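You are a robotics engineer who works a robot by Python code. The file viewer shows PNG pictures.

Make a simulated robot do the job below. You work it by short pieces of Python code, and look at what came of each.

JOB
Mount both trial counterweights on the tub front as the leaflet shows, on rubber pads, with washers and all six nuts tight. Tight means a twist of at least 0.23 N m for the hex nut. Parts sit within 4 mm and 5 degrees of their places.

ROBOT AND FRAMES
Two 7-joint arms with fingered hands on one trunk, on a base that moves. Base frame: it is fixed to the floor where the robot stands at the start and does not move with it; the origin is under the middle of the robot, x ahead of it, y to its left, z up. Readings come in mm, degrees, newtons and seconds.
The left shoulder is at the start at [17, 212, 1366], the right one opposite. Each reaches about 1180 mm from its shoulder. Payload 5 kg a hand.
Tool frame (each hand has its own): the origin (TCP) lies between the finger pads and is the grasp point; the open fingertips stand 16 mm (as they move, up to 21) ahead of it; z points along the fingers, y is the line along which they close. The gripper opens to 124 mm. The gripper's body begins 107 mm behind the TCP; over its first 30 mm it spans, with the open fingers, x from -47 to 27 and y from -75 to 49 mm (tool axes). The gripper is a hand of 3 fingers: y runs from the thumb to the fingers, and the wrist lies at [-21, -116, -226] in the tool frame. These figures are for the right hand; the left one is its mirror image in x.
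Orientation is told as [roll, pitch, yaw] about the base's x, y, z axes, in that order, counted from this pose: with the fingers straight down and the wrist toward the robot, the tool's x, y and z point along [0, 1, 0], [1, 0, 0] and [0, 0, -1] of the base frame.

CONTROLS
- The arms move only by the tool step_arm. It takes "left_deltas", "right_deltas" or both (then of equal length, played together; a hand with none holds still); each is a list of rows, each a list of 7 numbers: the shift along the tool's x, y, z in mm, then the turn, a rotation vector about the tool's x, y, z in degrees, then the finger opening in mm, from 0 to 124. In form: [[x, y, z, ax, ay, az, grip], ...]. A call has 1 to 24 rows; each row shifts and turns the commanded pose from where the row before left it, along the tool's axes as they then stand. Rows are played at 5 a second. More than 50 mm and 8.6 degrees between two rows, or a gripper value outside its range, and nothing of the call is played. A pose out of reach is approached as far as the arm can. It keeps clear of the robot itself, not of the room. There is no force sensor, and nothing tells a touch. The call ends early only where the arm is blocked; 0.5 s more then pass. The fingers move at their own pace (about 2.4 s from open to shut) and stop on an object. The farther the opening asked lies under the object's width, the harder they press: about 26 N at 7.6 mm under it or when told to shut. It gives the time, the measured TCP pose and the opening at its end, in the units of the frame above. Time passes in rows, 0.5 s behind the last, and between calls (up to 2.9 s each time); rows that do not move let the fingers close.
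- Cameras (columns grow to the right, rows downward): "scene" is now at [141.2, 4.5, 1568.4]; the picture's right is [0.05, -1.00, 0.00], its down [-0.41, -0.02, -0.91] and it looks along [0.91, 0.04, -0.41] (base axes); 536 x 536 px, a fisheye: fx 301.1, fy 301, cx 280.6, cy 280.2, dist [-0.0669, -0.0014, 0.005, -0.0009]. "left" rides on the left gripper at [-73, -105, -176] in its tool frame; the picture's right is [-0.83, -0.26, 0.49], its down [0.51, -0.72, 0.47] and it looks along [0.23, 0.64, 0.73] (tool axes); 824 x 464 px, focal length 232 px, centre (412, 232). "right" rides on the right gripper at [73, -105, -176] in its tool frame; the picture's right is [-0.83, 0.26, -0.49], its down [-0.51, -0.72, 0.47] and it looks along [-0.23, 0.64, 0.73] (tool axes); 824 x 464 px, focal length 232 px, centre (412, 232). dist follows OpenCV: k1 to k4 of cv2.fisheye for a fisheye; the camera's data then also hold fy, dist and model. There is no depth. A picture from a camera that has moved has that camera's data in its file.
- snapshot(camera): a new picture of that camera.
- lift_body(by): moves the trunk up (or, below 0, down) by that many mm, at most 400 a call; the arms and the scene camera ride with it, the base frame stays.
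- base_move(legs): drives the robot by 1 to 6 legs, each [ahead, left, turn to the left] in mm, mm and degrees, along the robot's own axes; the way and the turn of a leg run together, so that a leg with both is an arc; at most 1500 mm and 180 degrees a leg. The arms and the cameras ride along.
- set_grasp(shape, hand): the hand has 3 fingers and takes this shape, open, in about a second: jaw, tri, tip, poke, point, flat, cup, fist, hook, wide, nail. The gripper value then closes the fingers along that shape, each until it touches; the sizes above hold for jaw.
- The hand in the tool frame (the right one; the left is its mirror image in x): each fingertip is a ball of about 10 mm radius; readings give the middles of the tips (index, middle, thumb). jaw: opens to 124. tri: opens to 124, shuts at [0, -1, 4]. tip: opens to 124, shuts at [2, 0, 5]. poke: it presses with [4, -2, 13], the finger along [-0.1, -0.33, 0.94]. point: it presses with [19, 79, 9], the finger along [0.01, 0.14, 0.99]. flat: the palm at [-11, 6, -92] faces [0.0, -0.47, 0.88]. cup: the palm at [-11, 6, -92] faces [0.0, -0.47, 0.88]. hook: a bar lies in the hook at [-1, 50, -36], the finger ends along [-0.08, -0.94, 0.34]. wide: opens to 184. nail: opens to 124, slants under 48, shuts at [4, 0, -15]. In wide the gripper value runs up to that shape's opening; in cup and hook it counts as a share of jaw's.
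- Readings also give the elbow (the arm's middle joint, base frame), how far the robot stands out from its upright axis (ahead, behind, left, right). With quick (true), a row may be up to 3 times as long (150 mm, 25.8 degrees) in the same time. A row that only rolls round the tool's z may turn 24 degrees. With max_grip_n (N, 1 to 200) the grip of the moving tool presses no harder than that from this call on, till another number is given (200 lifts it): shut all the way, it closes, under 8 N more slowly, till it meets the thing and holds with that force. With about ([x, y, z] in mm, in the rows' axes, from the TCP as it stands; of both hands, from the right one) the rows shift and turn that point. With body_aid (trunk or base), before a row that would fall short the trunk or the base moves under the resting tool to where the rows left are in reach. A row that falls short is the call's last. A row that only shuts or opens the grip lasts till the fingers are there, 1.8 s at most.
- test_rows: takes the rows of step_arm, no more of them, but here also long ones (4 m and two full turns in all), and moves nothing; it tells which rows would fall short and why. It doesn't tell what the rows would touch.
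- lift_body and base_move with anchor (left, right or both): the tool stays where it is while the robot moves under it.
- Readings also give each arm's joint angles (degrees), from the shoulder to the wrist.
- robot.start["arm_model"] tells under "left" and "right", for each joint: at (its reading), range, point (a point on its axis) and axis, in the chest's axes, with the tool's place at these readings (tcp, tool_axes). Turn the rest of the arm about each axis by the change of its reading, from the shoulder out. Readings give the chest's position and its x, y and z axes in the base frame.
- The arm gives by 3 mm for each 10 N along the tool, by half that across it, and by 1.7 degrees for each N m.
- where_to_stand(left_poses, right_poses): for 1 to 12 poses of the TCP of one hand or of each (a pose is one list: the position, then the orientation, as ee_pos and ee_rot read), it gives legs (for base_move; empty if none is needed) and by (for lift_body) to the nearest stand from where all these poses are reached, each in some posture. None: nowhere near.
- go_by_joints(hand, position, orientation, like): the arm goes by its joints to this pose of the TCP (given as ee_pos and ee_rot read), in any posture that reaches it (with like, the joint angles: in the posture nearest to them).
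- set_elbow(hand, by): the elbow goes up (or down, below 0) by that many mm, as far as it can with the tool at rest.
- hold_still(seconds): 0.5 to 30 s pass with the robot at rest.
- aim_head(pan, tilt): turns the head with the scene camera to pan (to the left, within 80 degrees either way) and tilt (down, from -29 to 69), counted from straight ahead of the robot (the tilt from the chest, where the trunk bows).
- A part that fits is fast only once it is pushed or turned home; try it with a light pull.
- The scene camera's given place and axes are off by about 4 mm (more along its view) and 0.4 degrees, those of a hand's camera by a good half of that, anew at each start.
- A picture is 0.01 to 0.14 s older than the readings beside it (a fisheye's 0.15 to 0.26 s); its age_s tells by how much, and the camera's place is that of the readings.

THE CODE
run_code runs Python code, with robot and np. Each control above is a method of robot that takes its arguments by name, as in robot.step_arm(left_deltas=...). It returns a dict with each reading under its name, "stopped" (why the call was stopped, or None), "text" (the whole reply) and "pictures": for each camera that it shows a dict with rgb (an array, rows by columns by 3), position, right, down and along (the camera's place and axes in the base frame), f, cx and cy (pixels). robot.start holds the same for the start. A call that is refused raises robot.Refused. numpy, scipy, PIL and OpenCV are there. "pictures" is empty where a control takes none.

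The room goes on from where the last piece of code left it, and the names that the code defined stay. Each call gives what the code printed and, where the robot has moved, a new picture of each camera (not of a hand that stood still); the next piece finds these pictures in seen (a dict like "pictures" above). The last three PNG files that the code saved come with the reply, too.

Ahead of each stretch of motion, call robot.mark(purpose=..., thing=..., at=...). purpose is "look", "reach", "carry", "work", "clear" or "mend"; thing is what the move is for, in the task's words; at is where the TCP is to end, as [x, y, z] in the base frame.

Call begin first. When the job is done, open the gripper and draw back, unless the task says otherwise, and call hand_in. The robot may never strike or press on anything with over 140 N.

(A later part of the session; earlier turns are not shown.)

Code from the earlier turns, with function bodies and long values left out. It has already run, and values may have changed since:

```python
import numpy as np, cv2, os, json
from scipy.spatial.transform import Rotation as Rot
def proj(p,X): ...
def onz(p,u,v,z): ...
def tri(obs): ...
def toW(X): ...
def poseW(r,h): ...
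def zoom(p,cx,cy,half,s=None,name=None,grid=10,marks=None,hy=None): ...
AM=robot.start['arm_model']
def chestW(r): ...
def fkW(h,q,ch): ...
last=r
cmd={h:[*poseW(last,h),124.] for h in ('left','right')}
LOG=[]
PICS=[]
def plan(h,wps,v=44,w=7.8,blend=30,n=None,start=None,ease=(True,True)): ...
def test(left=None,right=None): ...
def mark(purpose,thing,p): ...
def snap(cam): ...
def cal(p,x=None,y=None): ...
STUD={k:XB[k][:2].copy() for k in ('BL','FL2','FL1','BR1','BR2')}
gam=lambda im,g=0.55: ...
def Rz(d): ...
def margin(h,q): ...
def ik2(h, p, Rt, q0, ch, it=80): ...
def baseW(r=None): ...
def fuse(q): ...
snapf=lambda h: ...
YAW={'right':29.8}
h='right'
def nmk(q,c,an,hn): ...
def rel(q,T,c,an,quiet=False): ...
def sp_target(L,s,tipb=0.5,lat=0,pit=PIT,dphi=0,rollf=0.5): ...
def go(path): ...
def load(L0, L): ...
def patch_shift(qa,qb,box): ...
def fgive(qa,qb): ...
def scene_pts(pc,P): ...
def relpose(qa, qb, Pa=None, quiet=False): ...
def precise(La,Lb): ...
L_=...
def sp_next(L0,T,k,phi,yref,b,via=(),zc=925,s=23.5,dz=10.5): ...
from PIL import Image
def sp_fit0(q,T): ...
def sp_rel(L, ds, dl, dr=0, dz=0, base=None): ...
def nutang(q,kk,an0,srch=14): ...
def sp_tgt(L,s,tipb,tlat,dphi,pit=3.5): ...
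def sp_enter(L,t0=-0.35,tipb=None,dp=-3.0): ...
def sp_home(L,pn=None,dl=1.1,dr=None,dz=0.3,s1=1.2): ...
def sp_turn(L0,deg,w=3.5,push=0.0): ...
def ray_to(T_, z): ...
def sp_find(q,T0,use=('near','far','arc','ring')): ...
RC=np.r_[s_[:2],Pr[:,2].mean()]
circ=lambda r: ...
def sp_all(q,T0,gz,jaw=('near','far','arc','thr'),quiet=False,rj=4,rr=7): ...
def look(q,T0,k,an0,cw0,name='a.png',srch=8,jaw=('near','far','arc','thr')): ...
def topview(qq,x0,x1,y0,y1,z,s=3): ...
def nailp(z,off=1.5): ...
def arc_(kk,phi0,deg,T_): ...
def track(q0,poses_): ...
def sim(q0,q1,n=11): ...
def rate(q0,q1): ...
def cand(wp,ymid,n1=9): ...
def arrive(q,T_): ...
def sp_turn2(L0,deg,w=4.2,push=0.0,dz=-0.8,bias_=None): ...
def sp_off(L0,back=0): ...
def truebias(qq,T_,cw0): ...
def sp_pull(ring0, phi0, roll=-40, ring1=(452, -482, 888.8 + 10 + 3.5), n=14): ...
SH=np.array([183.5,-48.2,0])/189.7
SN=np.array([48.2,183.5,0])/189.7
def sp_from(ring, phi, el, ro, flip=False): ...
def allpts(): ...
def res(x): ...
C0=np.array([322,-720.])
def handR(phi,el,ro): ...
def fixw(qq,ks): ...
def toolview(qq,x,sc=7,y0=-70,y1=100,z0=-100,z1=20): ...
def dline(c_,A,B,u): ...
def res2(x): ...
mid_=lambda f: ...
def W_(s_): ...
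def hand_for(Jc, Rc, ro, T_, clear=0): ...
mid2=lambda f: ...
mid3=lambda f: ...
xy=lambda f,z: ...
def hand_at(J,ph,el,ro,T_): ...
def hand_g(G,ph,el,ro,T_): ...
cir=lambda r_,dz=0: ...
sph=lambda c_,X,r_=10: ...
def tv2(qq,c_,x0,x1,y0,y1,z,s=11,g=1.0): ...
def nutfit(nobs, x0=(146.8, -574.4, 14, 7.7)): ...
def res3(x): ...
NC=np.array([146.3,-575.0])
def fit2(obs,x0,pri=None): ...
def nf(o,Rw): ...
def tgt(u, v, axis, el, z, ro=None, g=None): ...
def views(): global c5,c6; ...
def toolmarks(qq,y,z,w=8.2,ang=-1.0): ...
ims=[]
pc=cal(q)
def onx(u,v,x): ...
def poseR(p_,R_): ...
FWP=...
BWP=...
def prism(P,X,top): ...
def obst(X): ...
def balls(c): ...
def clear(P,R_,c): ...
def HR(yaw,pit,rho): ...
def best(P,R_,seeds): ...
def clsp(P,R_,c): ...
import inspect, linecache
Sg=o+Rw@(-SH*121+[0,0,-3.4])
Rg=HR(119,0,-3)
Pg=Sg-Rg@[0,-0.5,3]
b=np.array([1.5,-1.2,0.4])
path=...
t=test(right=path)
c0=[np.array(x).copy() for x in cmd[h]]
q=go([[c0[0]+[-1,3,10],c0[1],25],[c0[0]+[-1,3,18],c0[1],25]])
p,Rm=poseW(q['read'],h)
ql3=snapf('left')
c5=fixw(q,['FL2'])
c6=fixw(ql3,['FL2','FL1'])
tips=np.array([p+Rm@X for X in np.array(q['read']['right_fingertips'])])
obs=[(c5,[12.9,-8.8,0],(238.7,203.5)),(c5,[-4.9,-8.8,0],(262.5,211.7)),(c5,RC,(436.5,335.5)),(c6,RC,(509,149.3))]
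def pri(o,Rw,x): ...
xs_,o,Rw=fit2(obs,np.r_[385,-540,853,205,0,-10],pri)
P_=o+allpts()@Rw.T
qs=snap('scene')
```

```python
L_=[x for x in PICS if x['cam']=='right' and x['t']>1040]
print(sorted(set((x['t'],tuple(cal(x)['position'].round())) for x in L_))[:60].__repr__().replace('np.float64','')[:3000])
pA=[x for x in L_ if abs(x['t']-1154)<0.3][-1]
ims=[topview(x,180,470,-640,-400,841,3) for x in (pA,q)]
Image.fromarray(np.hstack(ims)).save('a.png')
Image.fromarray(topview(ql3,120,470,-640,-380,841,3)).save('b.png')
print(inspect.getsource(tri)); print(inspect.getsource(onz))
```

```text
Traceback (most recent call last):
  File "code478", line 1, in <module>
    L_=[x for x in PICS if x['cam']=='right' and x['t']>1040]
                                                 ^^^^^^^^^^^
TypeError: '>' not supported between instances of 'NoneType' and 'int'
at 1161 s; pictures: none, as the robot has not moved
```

```python
L_=[x for x in PICS if x['cam']=='right' and (x['t'] or 0)>1040]
print(sorted(set((x['t'],tuple(int(v) for v in cal(x)['position'].round())) for x in L_))[:70])
pA=[x for x in L_ if abs(x['t']-1154)<0.3][-1]
ims=[topview(x,180,470,-640,-400,841,3) for x in (pA,q)]
Image.fromarray(np.hstack(ims)).save('a.png')
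Image.fromarray(topview(ql3,120,470,-640,-380,841,3)).save('b.png')
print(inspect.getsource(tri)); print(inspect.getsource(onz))
```

```text
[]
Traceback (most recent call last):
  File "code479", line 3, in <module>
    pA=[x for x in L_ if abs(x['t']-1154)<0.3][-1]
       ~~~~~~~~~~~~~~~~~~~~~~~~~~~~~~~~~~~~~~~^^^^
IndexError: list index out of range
at 1161 s; pictures: none, as the robot has not moved
```

```python
print(len(PICS),[(x['cam'],x['t'],x.get('read',{}).get('t')) for x in PICS[-12:]])
ims=[topview(x,180,470,-640,-400,841,3) for x in (pc,q)]
Image.fromarray(np.hstack(ims)).save('a.png')
Image.fromarray(topview(ql3,120,470,-640,-380,841,3)).save('b.png')
print(pc['position'],q['position'])
```

```text
536 [('scene', None, 1151.5), ('right', None, 1154.0), ('left', None, 1154.0), ('right', None, 1155.6), ('left', None, 1155.6), ('right', None, 1156.9), ('left', None, 1156.9), ('right', None, 1158.4), ('left', None, 1158.4), ('right', None, 1161.1), ('left', None, 1161.1), ('scene', None, 1161.1)]
[ 231.8 -652.8 1073.2] [ 320.7 -679.4 1043.5]
at 1161 s; pictures: a.png, b.png
```

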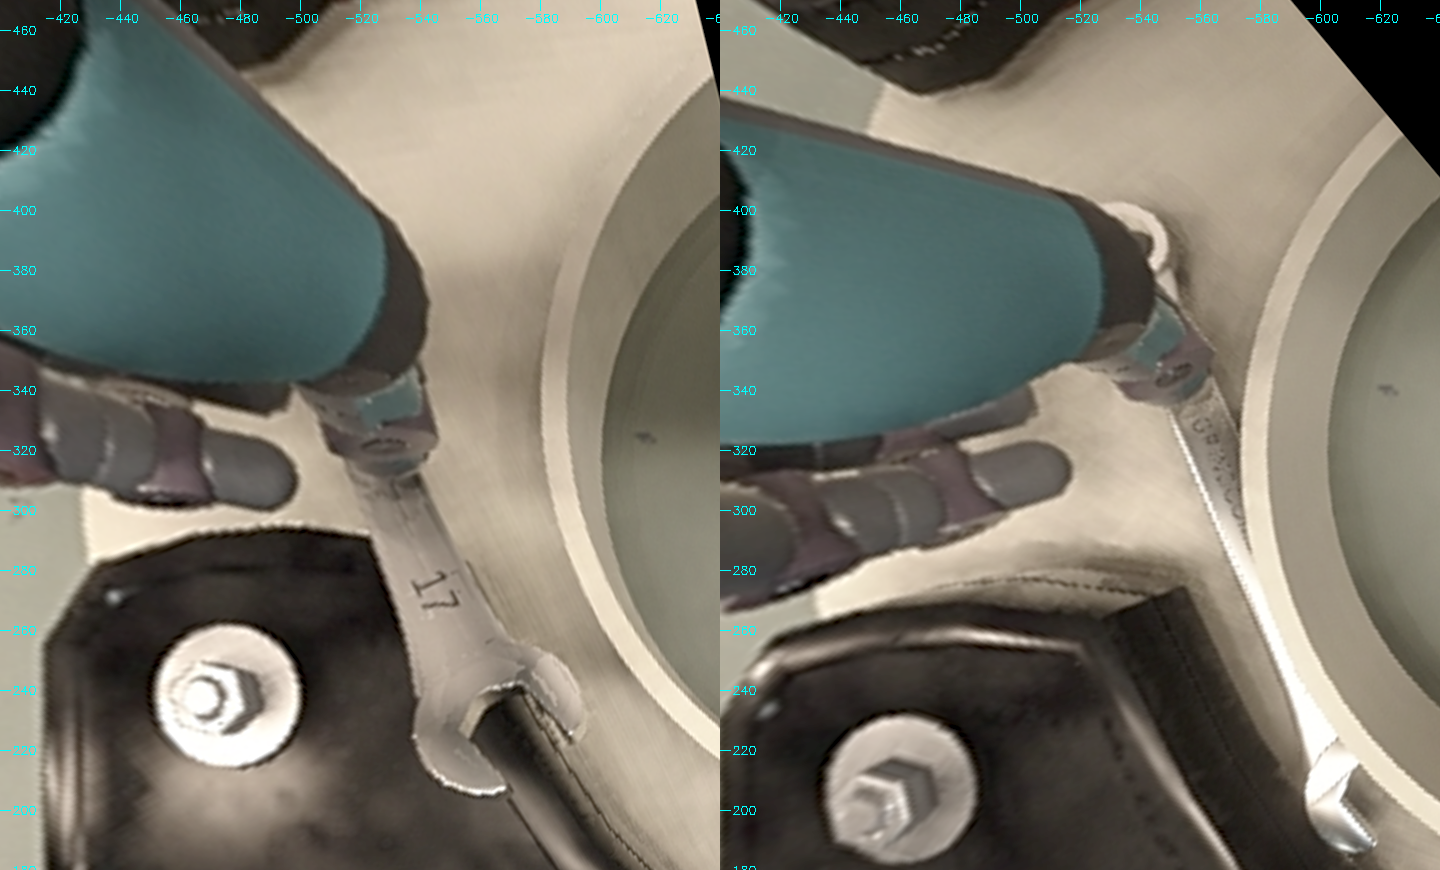

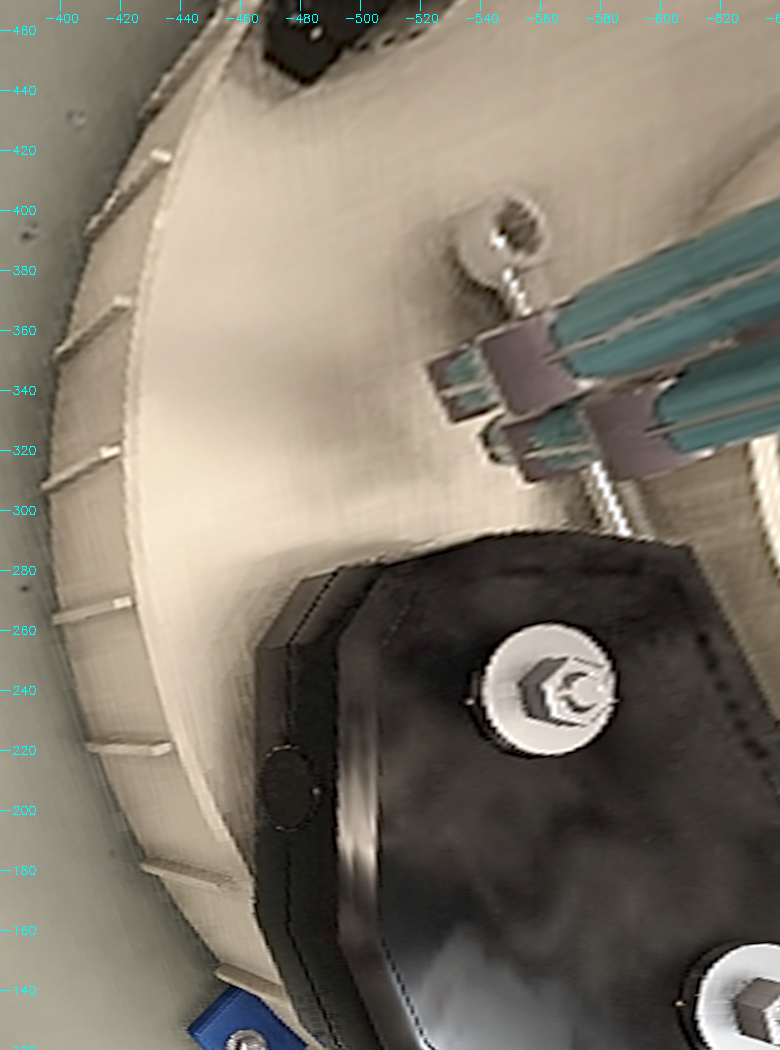

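```python
def getp(t,cam='right'):
    x=[x for x in PICS if x['cam']==cam and x.get('read') and abs(x['read']['t']-t)<0.06][-1]; return x
pA=fuse(getp(1154.0)); cA=fixw(pA,['FL2']); pB=fuse(getp(1156.9)); cB=fixw(pB,['FL2'])
print(cA['position'],cB['position'],c5['position'])
print('corner bottom',tri([(cA,351,258),(cB,357,246.5),(c5,355,251)]))
print('corner top',tri([(cA,350,242),(cB,369,221),(c5,369,223)]))
# collar top outer edge and foot
for c_,us in ((cA,[(240,255.5),(290,261),(330,281),(360,312)]),(c5,[(240,217),(300,241.5),(340,270),(380,315)])):
    print([ (onz(c_,u,v,877)[:2].round(1),np.linalg.norm(onz(c_,u,v,877)[:2]-C0).round(1)) for u,v in us])
ims=[tv2(pA,cA,190,310,-650,-540,z_,7,0.6) for z_ in (852,)]+[tv2(q,c5,190,310,-650,-540,852,7,0.6)]
Image.fromarray(np.hstack(ims)).save('a.png')
```

```text
right FL2 [-0.   0.1  0. ]
[ 0.  -0.1 -0.  -0.  -0.   0. ]
right FL2 [0.3 1.1 0. ]
[-0.3 -0.6 -0.3 -0.1  0.   0. ]
[ 281.1 -554.2 1081.7] [ 308.2 -644.1 1055.4] [ 321.5 -677.8 1043.8]
corner bottom (array([ 278.7, -562.5,  855.5]), [array([-0.6, -0.4]), array([0.3, 0.2]), array([0.2, 0.2])])
corner top (array([ 268.9, -554.5,  886.7]), [array([0.4, 0.4]), array([ 0.5, -0.1]), array([-0.8, -0.3])])
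[(array([ 229.4, -627.7]), np.float64(130.8)), (array([ 253.7, -601.3]), np.float64(136.9)), (array([ 285.3, -585.8]), np.float64(139.2)), (array([ 320.9, -581. ]), np.float64(139.1))]
[(array([ 223.7, -632.8]), np.float64(131.4)), (array([ 257. , -608.7]), np.float64(128.9)), (array([ 290.8, -596.1]), np.float64(127.8)), (array([ 336.4, -590.8]), np.float64(130.0))]
at 1161 s; pictures: a.png
```

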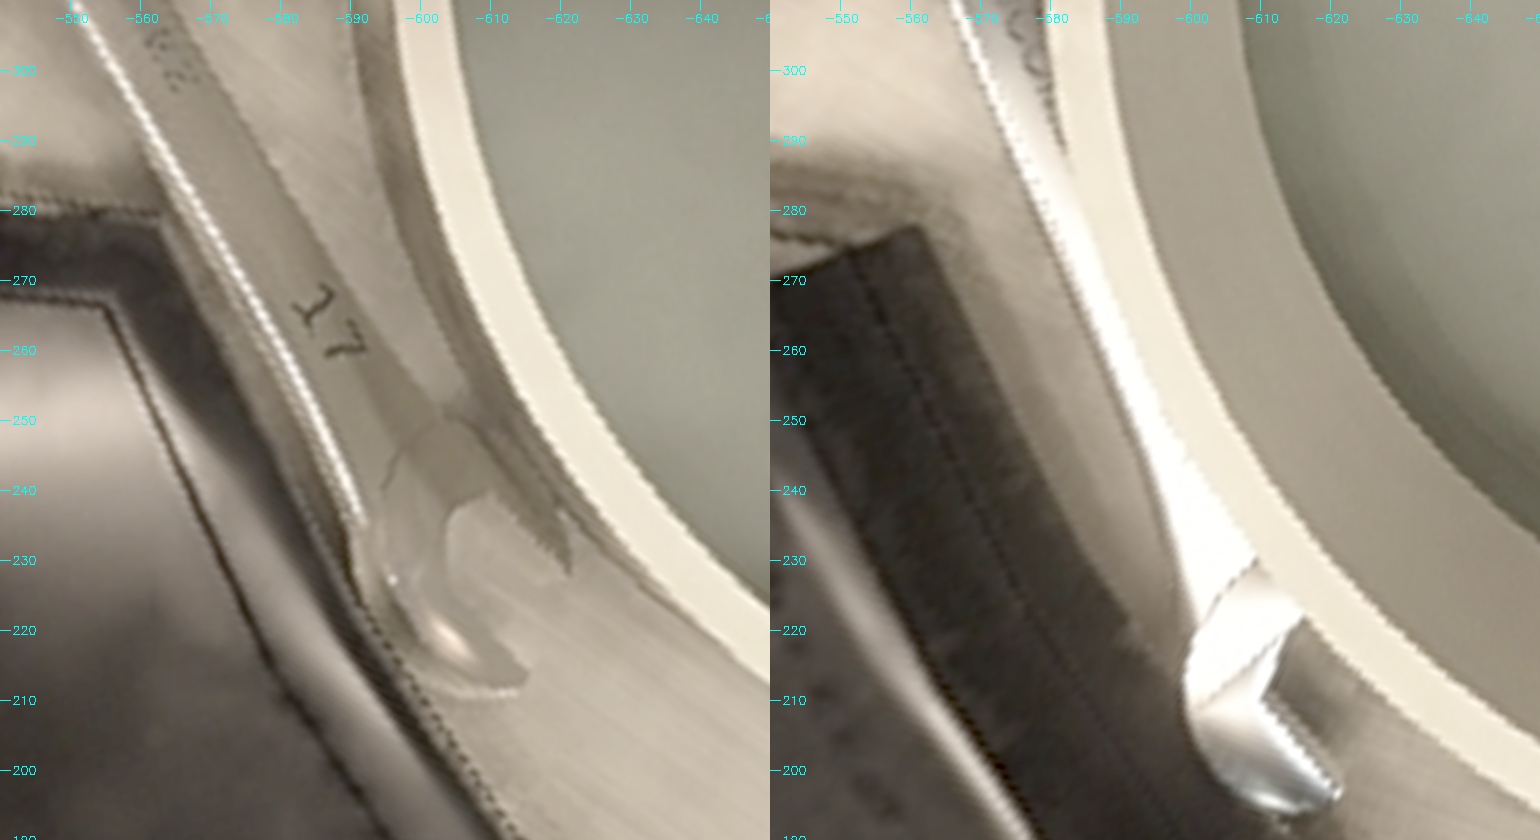

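```python
def prif(o,Rw,x): return np.r_[pri(o,Rw,x),(x[2]-851)*1.0,(x[4]-0.5)*3,x[5]*0.5]
xf,of,Rf=fit2(obs,np.r_[387,-543,851,204,0.5,0],prif)
zoom(gam(ql3['rgb'],0.9),525,148,35,22,'c.png',hy=20,marks=proj(c6,of+allpts()@Rf.T))
zoom(gam(q['rgb'],0.8),350,270,125,7,'a.png',hy=85,marks=proj(c5,of+allpts()@Rf.T))
print([j['range'] for j in robot.start['arm_model']['right']['joints']] if 'joints' in robot.start['arm_model']['right'] else robot.start['arm_model']['right'].keys())
print(c6['position'],c6['along'])
```

```text
[ 386.1 -542.9  854.   203.9    0.    -2.6] rms 1.42 jaw [ 212.7 -619.8  852.4] ring in tool [-48.  -25.7  23.8]
axis 218.6; origin u -55.6 v -57.4 z -46.4; far tip u -40.1 v -55.3 z -46.2; near tip u -48.0 v -71.0 z -47.0
dict_keys(['at', 'range', 'point', 'axis', 'slides', 'tcp', 'tool_axes'])
[ 227.5 -264.3 1141.4] [ 0.6 -0.2 -0.7]
at 1161 s; pictures: c.png, a.png
```

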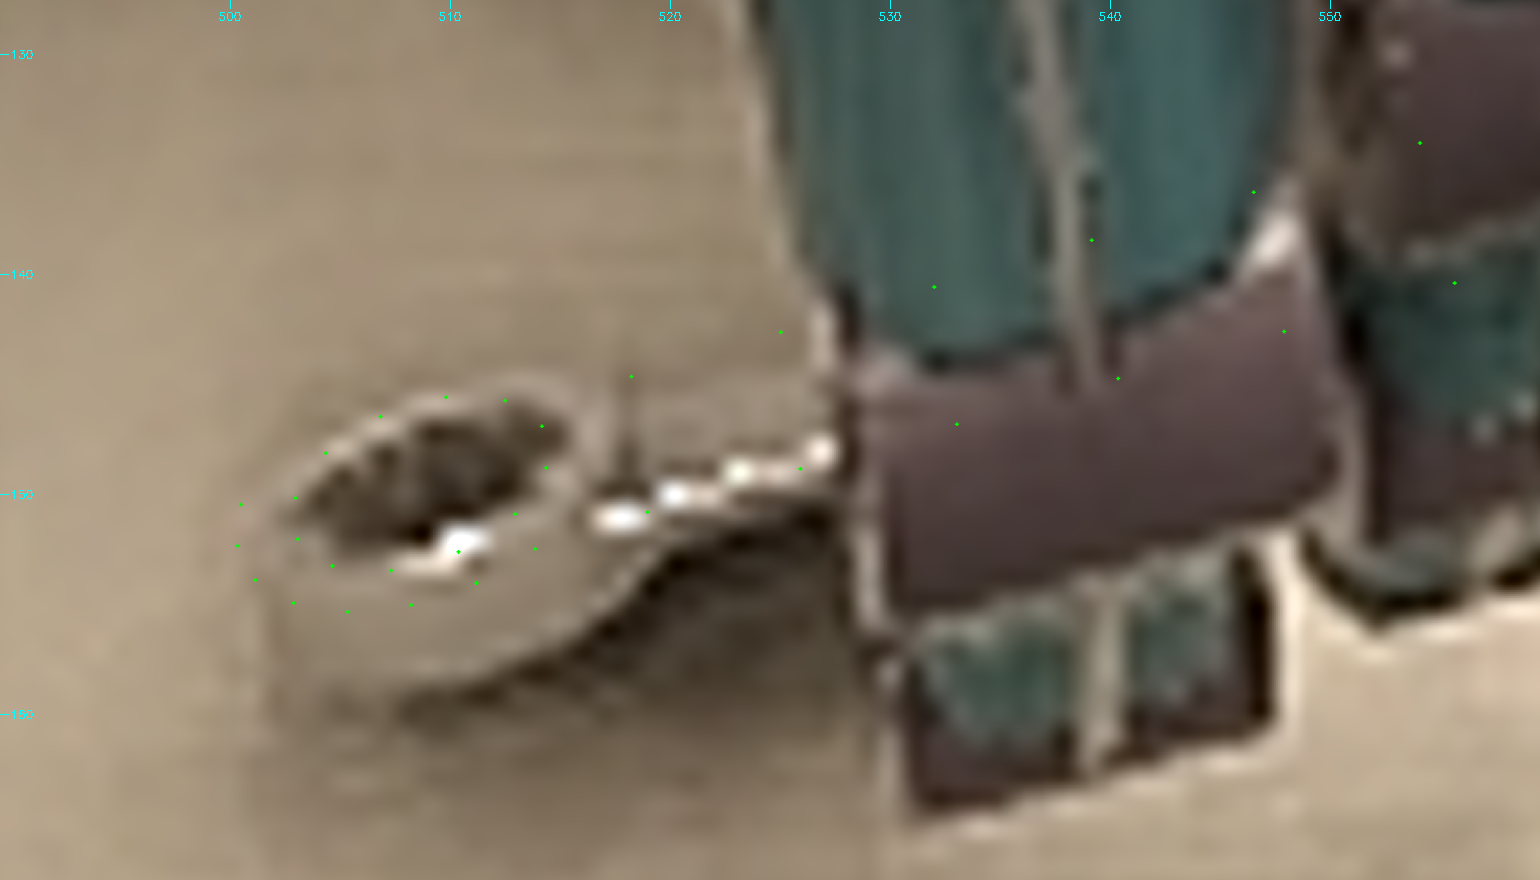

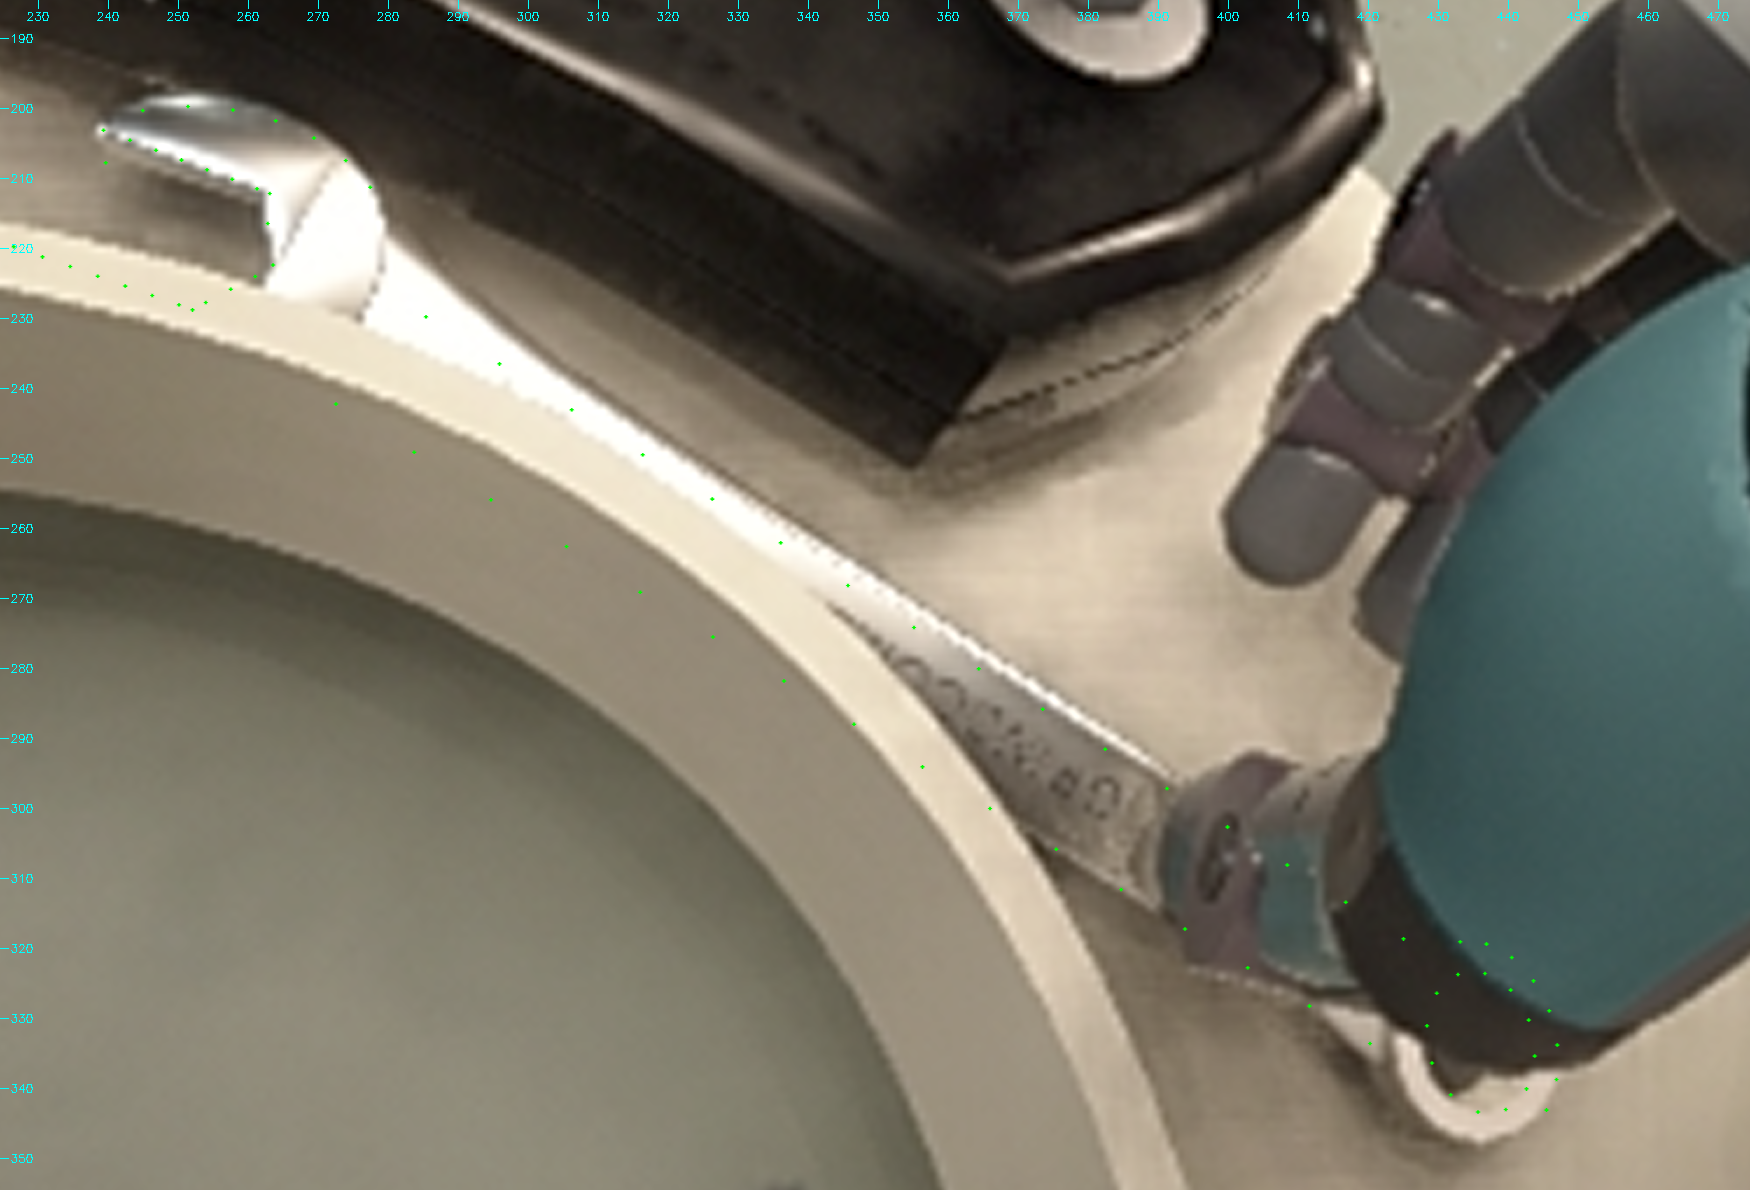

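```python
def trailer(path,H0,L=190):
    H=np.array(H0,float); out=[]
    for i in range(len(path)-1):
        for u in np.linspace(0,1,60)[1:]:
            Rg_=np.array(path[i])*(1-u)+np.array(path[i+1])*u; d=Rg_-H; H=Rg_-d/np.linalg.norm(d)*L
            for _ in range(5):
                rr=np.linalg.norm(H-C0)
                if rr<148: H=C0+(H-C0)*148/rr; d=Rg_-H; H=Rg_-d/np.linalg.norm(d)*L
        d=(Rg_-H)/L; al=np.arange(0,200.); rr=np.linalg.norm(H+al[:,None]*d-C0,axis=1); e=al[rr<294].max()
        print('ring',Rg_.round(),'head',H.round(),'az',round(np.degrees(np.arctan2(d[1],d[0])),1),'edge at',e,'angle to radial',round(np.degrees(np.arctan2(*(H+e*d-C0)[::-1])-np.arctan2(d[1],d[0])),1))
    return H,d
for pth in ([(387,-543),(377,-534),(405,-480),(405,-430),(395,-380),(388,-350)],[(387,-543),(377,-534),(412,-500),(412,-440),(400,-385),(385,-350)]):
    trailer(pth,(213,-619)); print()
print(np.array(AM[h]['range']).T)
ch0=chestW(q['read']); qn=np.array(q['read']['right_joint angles']); print(qn)
def seq(poses,off,q0):
    ch=(ch0[0]+np.r_[off,0],ch0[1]); out=[]; qq=np.array(q0,float); worst=0; mm=999
    for i in range(len(poses)):
        a=poses[max(i-1,0)]; b_=poses[i]
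        for u in np.linspace(0,1,6)[1:]:
            P=a[0]*(1-u)+b_[0]*u; R_=a[1]@Rot.from_rotvec(Rot.from_matrix(a[1].T@b_[1]).as_rotvec()*u).as_matrix()
            qq,e=ik2(h,P,R_,qq,ch,it=25); worst=max(worst,e); mm=min(mm,margin(h,qq).min())
        out.append((qq.round(),fkW(h,qq,ch)[2][3].round()))
    return out,worst,mm
def f1(az,d=133): return (np.array([NC[0]+d*np.cos(np.radians(az)),NC[1]+d*np.sin(np.radians(az)),911]),HR(az+90,7,87))
PS=[(np.array([376,-522,864.]),HR(119,0,-12)),(np.array([365,-335,860.]),HR(135,0,-12)),(np.array([362,-398,846.]),HR(156,0,78)),(np.array([250,-400,960.]),HR(200,0,85)),f1(177),f1(122)]
for off in [(0,0),(0,150),(-100,150),(-150,250),(-200,200),(-100,300),(-200,350)]:
    out,w_,mm=seq(PS,off,qn); print(off,'err',round(w_,1),'margin',round(mm,1)); 
    for x in out[2:3]+out[4:]: print('    ',x[0],x[1])
```

```text
ring [ 377. -534.] head [ 208. -621.] az 27.3 edge at 199.0 angle to radial 44.3
ring [ 405. -480.] head [ 250. -590.] az 35.3 edge at 199.0 angle to radial 34.4
ring [ 405. -430.] head [ 275. -568.] az 46.7 edge at 181.0 angle to radial 28.2
ring [ 395. -380.] head [ 295. -541.] az 58.2 edge at 132.0 angle to radial 23.5
ring [ 388. -350.] head [ 306. -521.] az 64.4 edge at 104.0 angle to radial 20.0

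ring [ 377. -534.] head [ 208. -621.] az 27.3 edge at 199.0 angle to radial 44.3
ring [ 412. -500.] head [ 246. -593.] az 29.3 edge at 199.0 angle to radial 37.2
ring [ 412. -440.] head [ 275. -571.] az 43.7 edge at 189.0 angle to radial 28.6
ring [ 400. -385.] head [ 296. -544.] az 57.0 edge at 136.0 angle to radial 23.5
ring [ 385. -350.] head [ 308. -524.] az 66.0 edge at 105.0 angle to radial 18.5

[[ -66.  -23. -147.    2. -164. -115. -172.]
 [ 170.  147.  147.  144.  164.  115.  172.]]
[ 68.5  16.4 -79.8  81.8  95.6 -65.  -63.6]
(0, 0) err 61.1 margin 1.0
     [  71.  -22. -109.   59.   34.  -90.  -60.] [ 155. -718. 1158.]
     [  75.   34. -125.  135.    6.  -31. -126.] [  152. -1176.  1183.]
     [  33.   12.  -95.  124.  -21.  -84. -110.] [ -26. -995.  934.]
(0, 150) err 0.0 margin 2.2
     [  80.   -6. -116.   84.   39.  -91.  -49.] [ 223. -695. 1201.]
     [  84.   56. -138.  139.    3.  -15. -135.] [   60. -1161.  1268.]
     [  31.   33.  -93.  137.  -23.  -77. -110.] [  -62. -1009.   976.]
(-100, 150) err 795.1 margin 1.0
     [  89.  -22.  -84.    3.  103.  -83. -171.] [ 104. -566. 1298.]
     [  82.  -22.  -81.    3.  102.  -84. -171.] [  93. -567. 1250.]
     [ 115.  -22. -104.    3.   78. -102. -171.] [  96. -567. 1481.]
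(-150, 250) err 33.2 margin 1.0
     [  81.    4. -112.   76.   36.  -78.  -63.] [  85. -677. 1210.]
     [ 105.   58. -146.  123.  -13.   11. -112.] [  -89. -1074.  1367.]
     [  57.   47. -101.  133.   -8.  -59.  -98.] [ -108. -1008.  1129.]
(-200, 200) err 1198.9 margin 1.0
     [ 148.  -22.  -91.    3.   86. -106. -171.] [-137. -518. 1694.]
     [ 169.  -22.  -63.    3.  113. -109. -171.] [-286. -523. 1781.]
     [ 167.  -22.  -96.    3.   80. -109. -171.] [-253. -519. 1766.]
(-100, 300) err 21.6 margin 1.0
     [  82.   11. -114.   89.   33.  -82.  -58.] [ 134. -685. 1215.]
     [ 103.   70. -146.  126.  -38.   17.  -95.] [ -131. -1075.  1351.]
     [  58.   54. -108.  139.  -17.  -58.  -93.] [  -91. -1000.  1158.]
(-200, 350) err 43.3 margin 1.0
     [  81.   13. -109.   77.   33.  -73.  -69.] [  29. -657. 1210.]
     [  97.   71. -133.  113.  -35.   31.  -96.] [ -230. -1024.  1338.]
     [  76.   57. -118.  131.  -11.  -44.  -86.] [-156. -965. 1243.]
at 1161 s; pictures: none, as the robot has not moved
```

```python
def f1(az,d=143): return (np.array([NC[0]+d*np.cos(np.radians(az)),NC[1]+d*np.sin(np.radians(az)),912]),HR(az+90,7,87))
bw=baseW(); print(bw)
def chs(dx,dy,hd,dz=0):
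    c=np.r_[bw[:2],0]; return (Rz(hd)@(ch0[0]-c)+c+[dx,dy,dz],Rz(hd)@ch0[1])
def seq(poses,ch,q0):
    out=[]; qq=np.array(q0,float); worst=0; mm=999
    for i in range(len(poses)):
        a=poses[max(i-1,0)]; b_=poses[i]
        for u in np.linspace(0,1,5)[1:]:
            P=a[0]*(1-u)+b_[0]*u; R_=a[1]@Rot.from_rotvec(Rot.from_matrix(a[1].T@b_[1]).as_rotvec()*u).as_matrix()
            qq,e=ik2(h,P,R_,qq,ch,it=22); worst=max(worst,e); mm=min(mm,margin(h,qq).min())
        out.append((qq.round(),fkW(h,qq,ch)[2][3].round()))
    return out,worst,mm
PS=[(np.array([376,-522,864.]),HR(119,0,-12)),(np.array([365,-335,860.]),HR(140,0,-12)),(np.array([366,-392,846.]),HR(156,0,78)),f1(117),f1(65)]
res_=[]
for dx in (0,-60,-120):
  for dy in (200,300,400,500):
    for hd in (0,-15):
        out,w_,mm=seq(PS,chs(dx,dy,hd),qn); res_.append((dx,dy,hd,w_,mm,out)); print(dx,dy,hd,'err',round(w_,1),'margin',round(mm,1),out[2][0],out[3][0],out[4][0])
```

```text
[-229.8 -716.3    0.6]
0 200 0 err 4.3 margin 1.0 [  82.   -2. -118.   89.   39.  -90.  -47.] [  69.   21. -131.  139.  -17.  -94.  -69.] [  33.   10.  -80.  115.  -27. -114.  -84.]
0 200 -15 err 0.0 margin 5.3 [  79.  -14. -118.   83.   35.  -87.  -56.] [  68.   17. -128.  136.  -15.  -83.  -79.] [  36.    3.  -88.  111.  -25. -110.  -87.]
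0 300 0 err 8.2 margin 1.0 [  81.   11. -117.  100.   32.  -91.  -49.] [  63.   42. -129.  143.  -29.  -81.  -78.] [  33.   22.  -79.  125.  -24. -112.  -83.]
0 300 -15 err 0.0 margin 2.8 [  82.   -3. -119.   94.   32.  -86.  -54.] [  69.   35. -130.  141.  -22.  -72.  -84.] [  39.   15.  -88.  121.  -21. -108.  -85.]
0 400 0 err 27.2 margin 1.0 [  78.   24. -114.  108.   24.  -90.  -54.] [  57.   65. -124.  143.  -37.  -62.  -82.] [  37.   37.  -83.  132.  -18. -108.  -75.]
0 400 -15 err 0.0 margin 1.4 [  82.    9. -119.  101.   27.  -84.  -57.] [  67.   56. -126.  143.  -26.  -54.  -89.] [  43.   28.  -89.  128.  -16. -103.  -81.]
0 500 0 err 11.9 margin 1.0 [  74.   38. -109.  113.   17.  -86.  -61.] [  51.   83. -116.  143.  -44.  -43.  -77.] [  42.   52.  -88.  136.  -14. -100.  -68.]
0 500 -15 err 0.0 margin 3.1 [  80.   22. -116.  106.   21.  -81.  -63.] [  66.   73. -120.  140.  -27.  -34.  -93.] [ 49.  42. -92. 132. -12. -94. -77.]
-60 200 0 err 3.0 margin 1.0 [  83.   -2. -117.   82.   39.  -85.  -53.] [  73.   25. -127.  136.  -13.  -85.  -71.] [  51.   11.  -90.  111.   -7. -114.  -69.]
-60 200 -15 err 135.1 margin 1.9 [  78.  -15. -116.   74.   35.  -82.  -62.] [  72.   19. -124.  133.  -10.  -76.  -81.] [  48.    2.  -92.  106.  -12. -108.  -79.]
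-60 300 0 err 0.0 margin 3.1 [  83.   10. -116.   93.   34.  -85.  -53.] [  69.   44. -126.  141.  -22.  -74.  -78.] [  48.   24.  -87.  120.  -10. -111.  -72.]
-60 300 -15 err 0.0 margin 6.8 [  82.   -4. -118.   85.   34.  -81.  -60.] [  73.   35. -126.  137.  -16.  -66.  -84.] [  50.   14.  -92.  115.  -10. -105.  -78.]
-60 400 0 err 0.0 margin 1.6 [  80.   23. -114.  101.   27.  -84.  -57.] [  64.   64. -122.  142.  -28.  -57.  -82.] [  48.   37.  -88.  127.   -9. -105.  -70.]
-60 400 -15 err 0.0 margin 5.5 [  83.    7. -118.   93.   30.  -79.  -61.] [  72.   53. -124.  139.  -19.  -50.  -89.] [ 52.  27. -92. 122.  -8. -99. -77.]
-60 500 0 err 0.0 margin 3.2 [  77.   35. -110.  106.   21.  -81.  -63.] [  58.   81. -115.  140.  -34.  -39.  -80.] [ 51.  51. -90. 131.  -7. -96. -67.]
-60 500 -15 err 0.0 margin 7.4 [  82.   19. -116.   98.   25.  -75.  -66.] [  71.   69. -119.  136.  -18.  -33.  -94.] [ 55.  39. -92. 126.  -6. -91. -76.]
-120 200 0 err 562.8 margin 1.0 [  83.  -22.  -84.    3.  103.  -78. -171.] [  75.  -22.  -83.    3.  102.  -77. -171.] [  77.  -22.  -72.    3.  111.  -72. -171.]
-120 200 -15 err 1208.0 margin 1.0 [ 154.  -22.  -74.    3.   99. -106. -171.] [ 169.  -22.  -69.    3.  105. -114. -171.] [ 169.  -22.  -61.    3.  113. -109. -171.]
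-120 300 0 err 0.0 margin 7.1 [  83.    9. -115.   85.   35.  -79.  -59.] [  73.   45. -122.  137.  -16.  -67.  -78.] [  57.   24.  -91.  115.   -1. -106.  -67.]
-120 300 -15 err 56.4 margin 6.3 [  80.   -5. -114.   76.   34.  -76.  -67.] [  75.   35. -121.  132.   -9.  -59.  -86.] [  57.   13.  -93.  109.   -3. -100.  -75.]
-120 400 0 err 0.0 margin 5.7 [  82.   21. -114.   93.   30.  -78.  -61.] [  69.   63. -119.  138.  -20.  -52.  -83.] [  56.   36.  -91.  121.   -2. -100.  -67.]
-120 400 -15 err 28.7 margin 10.1 [  80.    6. -112.   84.   29.  -75.  -70.] [  74.   51. -119.  134.  -11.  -46.  -91.] [ 58.  25. -92. 116.  -2. -95. -76.]
-120 500 0 err 0.0 margin 7.5 [  80.   32. -111.   98.   25.  -75.  -66.] [  65.   78. -113.  136.  -24.  -36.  -84.] [ 57.  49. -91. 125.  -2. -91. -67.]
-120 500 -15 err 21.3 margin 10.9 [  80.   17. -111.   89.   26.  -71.  -73.] [  74.   64. -116.  131.   -9.  -31.  -98.] [ 59.  36. -92. 119.  -1. -87. -76.]
at 1161 s; pictures: none, as the robot has not moved
```

```python
vis=[]
for l in LOG:
    if 'robot x, y, heading' in l:
        b_=tuple(int(v) for v in baseW(l).round())
        if not vis or np.abs(np.array(b_)-vis[-1][1]).max()>15: vis.append((l['t'],b_))
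print(vis[-40:])
for u in [(493,78),(565,190),(620,66),(690,150),(550,93),(575,110),(650,125),(668,60)]: print(u,onz(cB,*u,780).round())
qs=snap('scene')
Image.fromarray(topview(qs,-300,750,-700,600,780,1)).save('a.png')
print(LOG[-1]['stands out'] if 'stands out' in LOG[-1] else None, poseW(last,'left')[0], toW(last['left_elbow']), YAW)
zoom(gam(q['rgb'],0.8),560,130,110,8,'b.png',hy=70)
```

```text
[(14.7, (-382, -757, 1)), (113.9, (-289, -756, 0)), (142.2, (-316, -349, 1)), (254.1, (-338, -94, 0)), (289.6, (-478, -92, 0)), (313.6, (-296, -730, 0)), (691.3, (-267, -429, 0)), (921.3, (-230, -716, 1))]
(493, 78) [ 16.  79. 780.]
(565, 190) [390.  49. 780.]
(620, 66) [ -57. 2197.  780.]
(690, 150) [ 864. 2552.  780.]
(550, 93) [ 92. 405. 780.]
(575, 110) [184. 529. 780.]
(650, 125) [ 449. 1684.  780.]
(668, 60) [ -391. 10472.   780.]
[711.0, 260.0, 754.0, 397.0] [ 359.4 -276.5  967.5] [-122.   -45.2 1308.5] {'right': np.float64(119.0)}
at 1161 s; pictures: a.png, b.png
```

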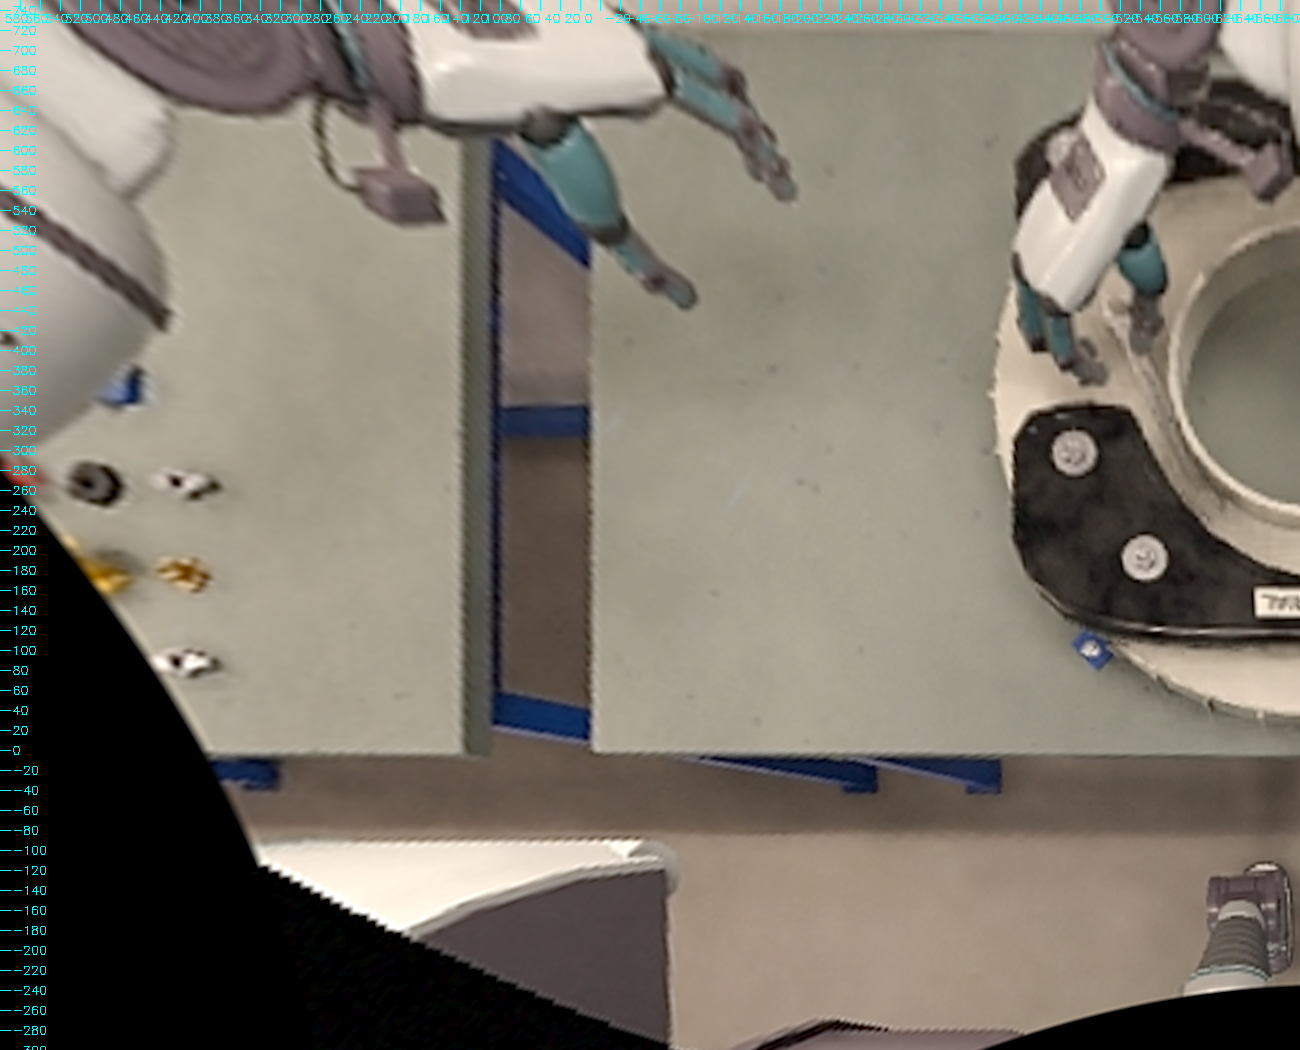

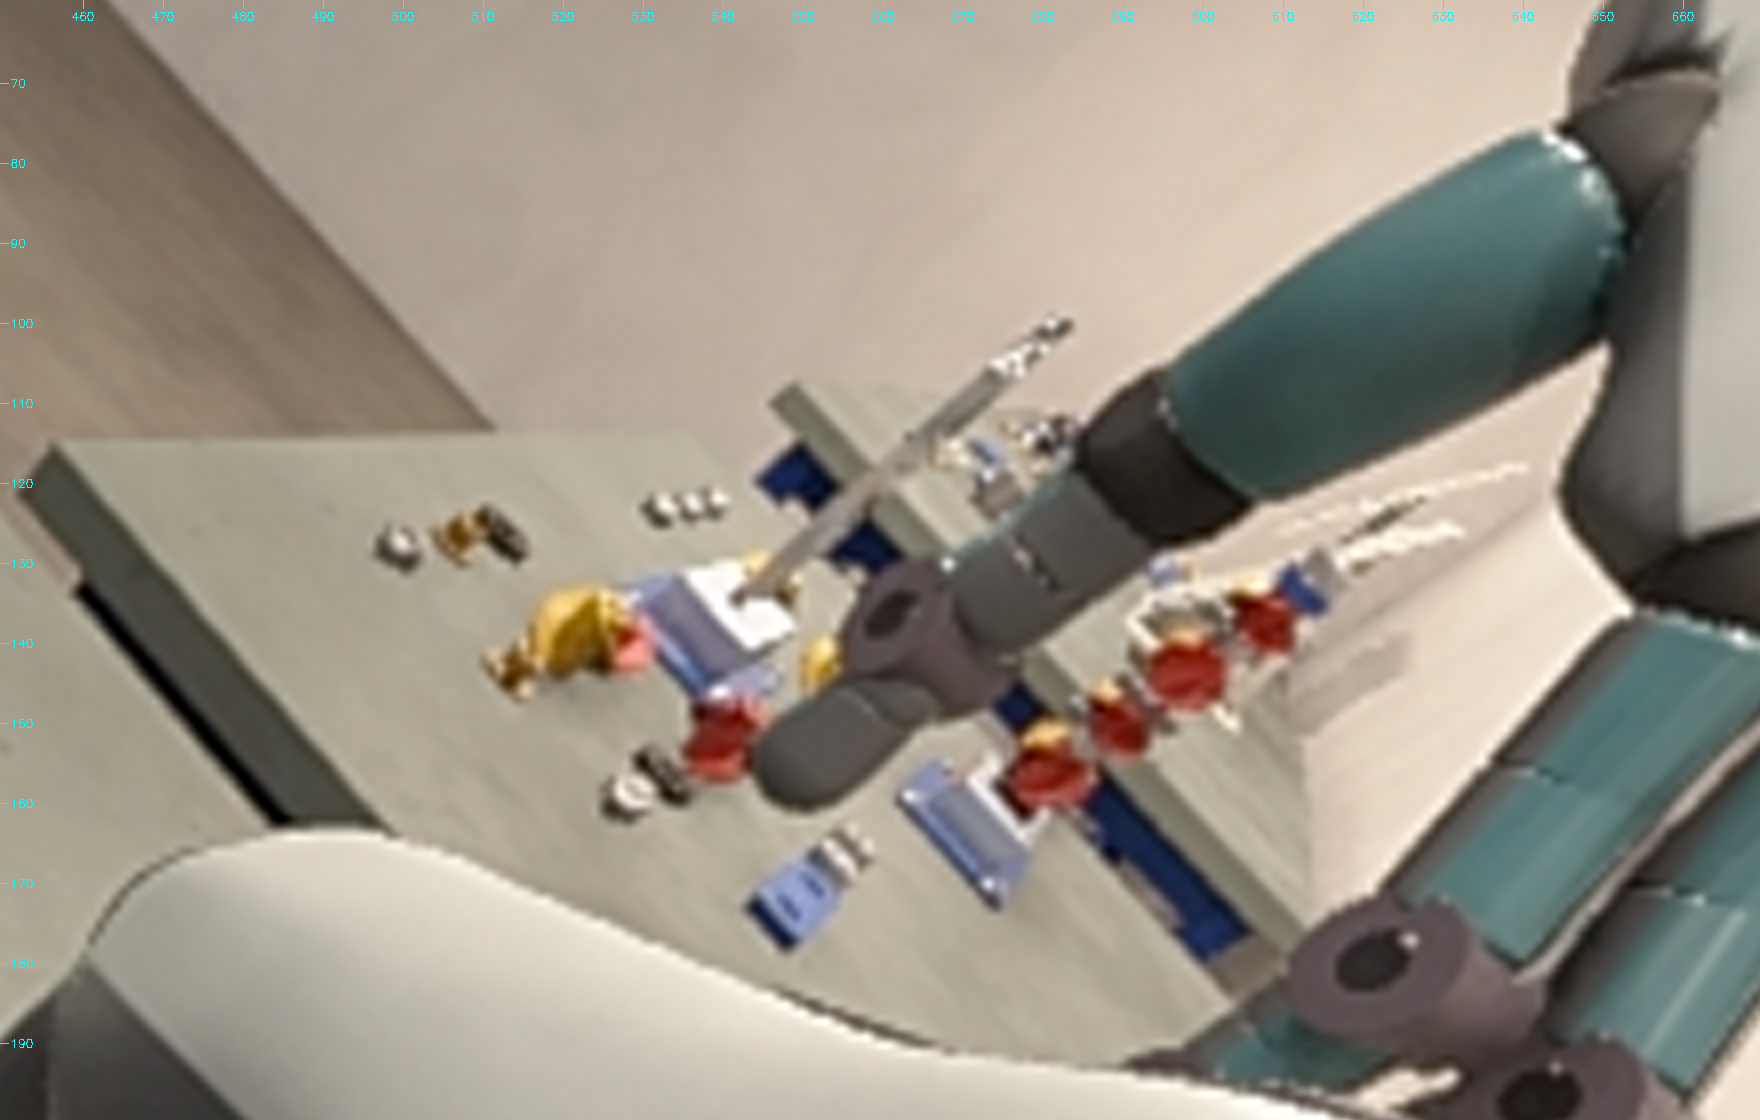

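```python
def obst(X):
    rr=np.linalg.norm(X[:2]-C0); dc=abs(rr-126)-4
    return min(prism(FWP,X,888.8),prism(BWP,X,888.8),np.hypot(max(dc,0),max(X[2]-877,0)) if (dc>0 or X[2]>877) else -1,np.hypot(max(rr-301,0),max(X[2]-841,0)),X[2]-780,min(np.hypot(max(np.linalg.norm(X[:2]-STUD[k_])-10,0),max(X[2]-901,0)) for k_ in STUD))
THB=np.array([-0.3,-23.8,3.2]); b=np.array([0.8,-1.4,0.6])
def thp(X,yaw,rho): R_=HR(yaw,0,rho); return (np.array(X,float)-R_@THB-b,R_,25)
path=plan(h,[thp([366,-555,879],119,-11),thp([387,-544.2,873],119,-20),thp([387,-544.2,867],119,-20)],v=16,w=5,blend=8)
for x in path: print((x[0]+b+x[1]@THB).round(1),np.round(clear(x[0]+b,x[1],25),1))
t=test(right=path); assert 'every row' in t['text']
mark('mend','spanner',path[-1][0])
q=go(path); p,Rm=poseW(q['read'],h); ql3=snapf('left'); c5=fixw(q,['FL2']); c6=fixw(ql3,['FL2','FL1'])
tips=np.array([p+Rm@X for X in np.array(q['read']['right_fingertips'])]); print(tips.round(1))
zoom(gam(q['rgb'],0.8),350,260,125,7,'a.png',hy=85,marks=np.r_[proj(c5,P_),proj(c5,tips)])
zoom(gam(ql3['rgb'],0.9),525,148,45,18,'c.png',hy=30,marks=np.r_[proj(c6,P_),proj(c6,tips)])
```

```text
[ 348.9 -562.7  871.3] [11.7 15. ]
[ 358.1 -558.6  875.5] [18.1 15. ]
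[ 369.  -553.5  877.7] [25.5 15. ]
[ 379.  -548.4  875.3] [24.7 14. ]
[ 386.4 -544.5  871.7] [21.1 14. ]
[ 387.  -544.2  867. ] [16.5 14. ]
6 rows: every row is in reach
right fingertips at the last pose, as now bent (base frame): [[1155.0, -254.0, 881.0], [1163.0, -233.0, 881.0], [1199.0, -262.0, 866.0]]
t 1163.3 yaw 119.0 g 25.1 [[7.7, 21.2, 4.9], [-14.6, 22.0, 4.9], [-0.9, -24.5, 3.4]] bias [ 2.  -1.   0.8] dyaw 0.0
right FL2 [ 0.7 -0.8 -0. ]
[-0.1  0.1  0.3  0.   0.   0. ]
left FL2 [ 1.7  2.3 -0. ]
left FL1 [ 2.8  3.  -0. ]
[-0.7  0.3  1.3 -0.1  0.1 -0.1]
[[ 360.5 -510.1  880.9]
 [ 379.6 -498.7  881.4]
 [ 389.1 -544.   866.8]]
at 1163 s; pictures: scene, right, a.png, c.png
```

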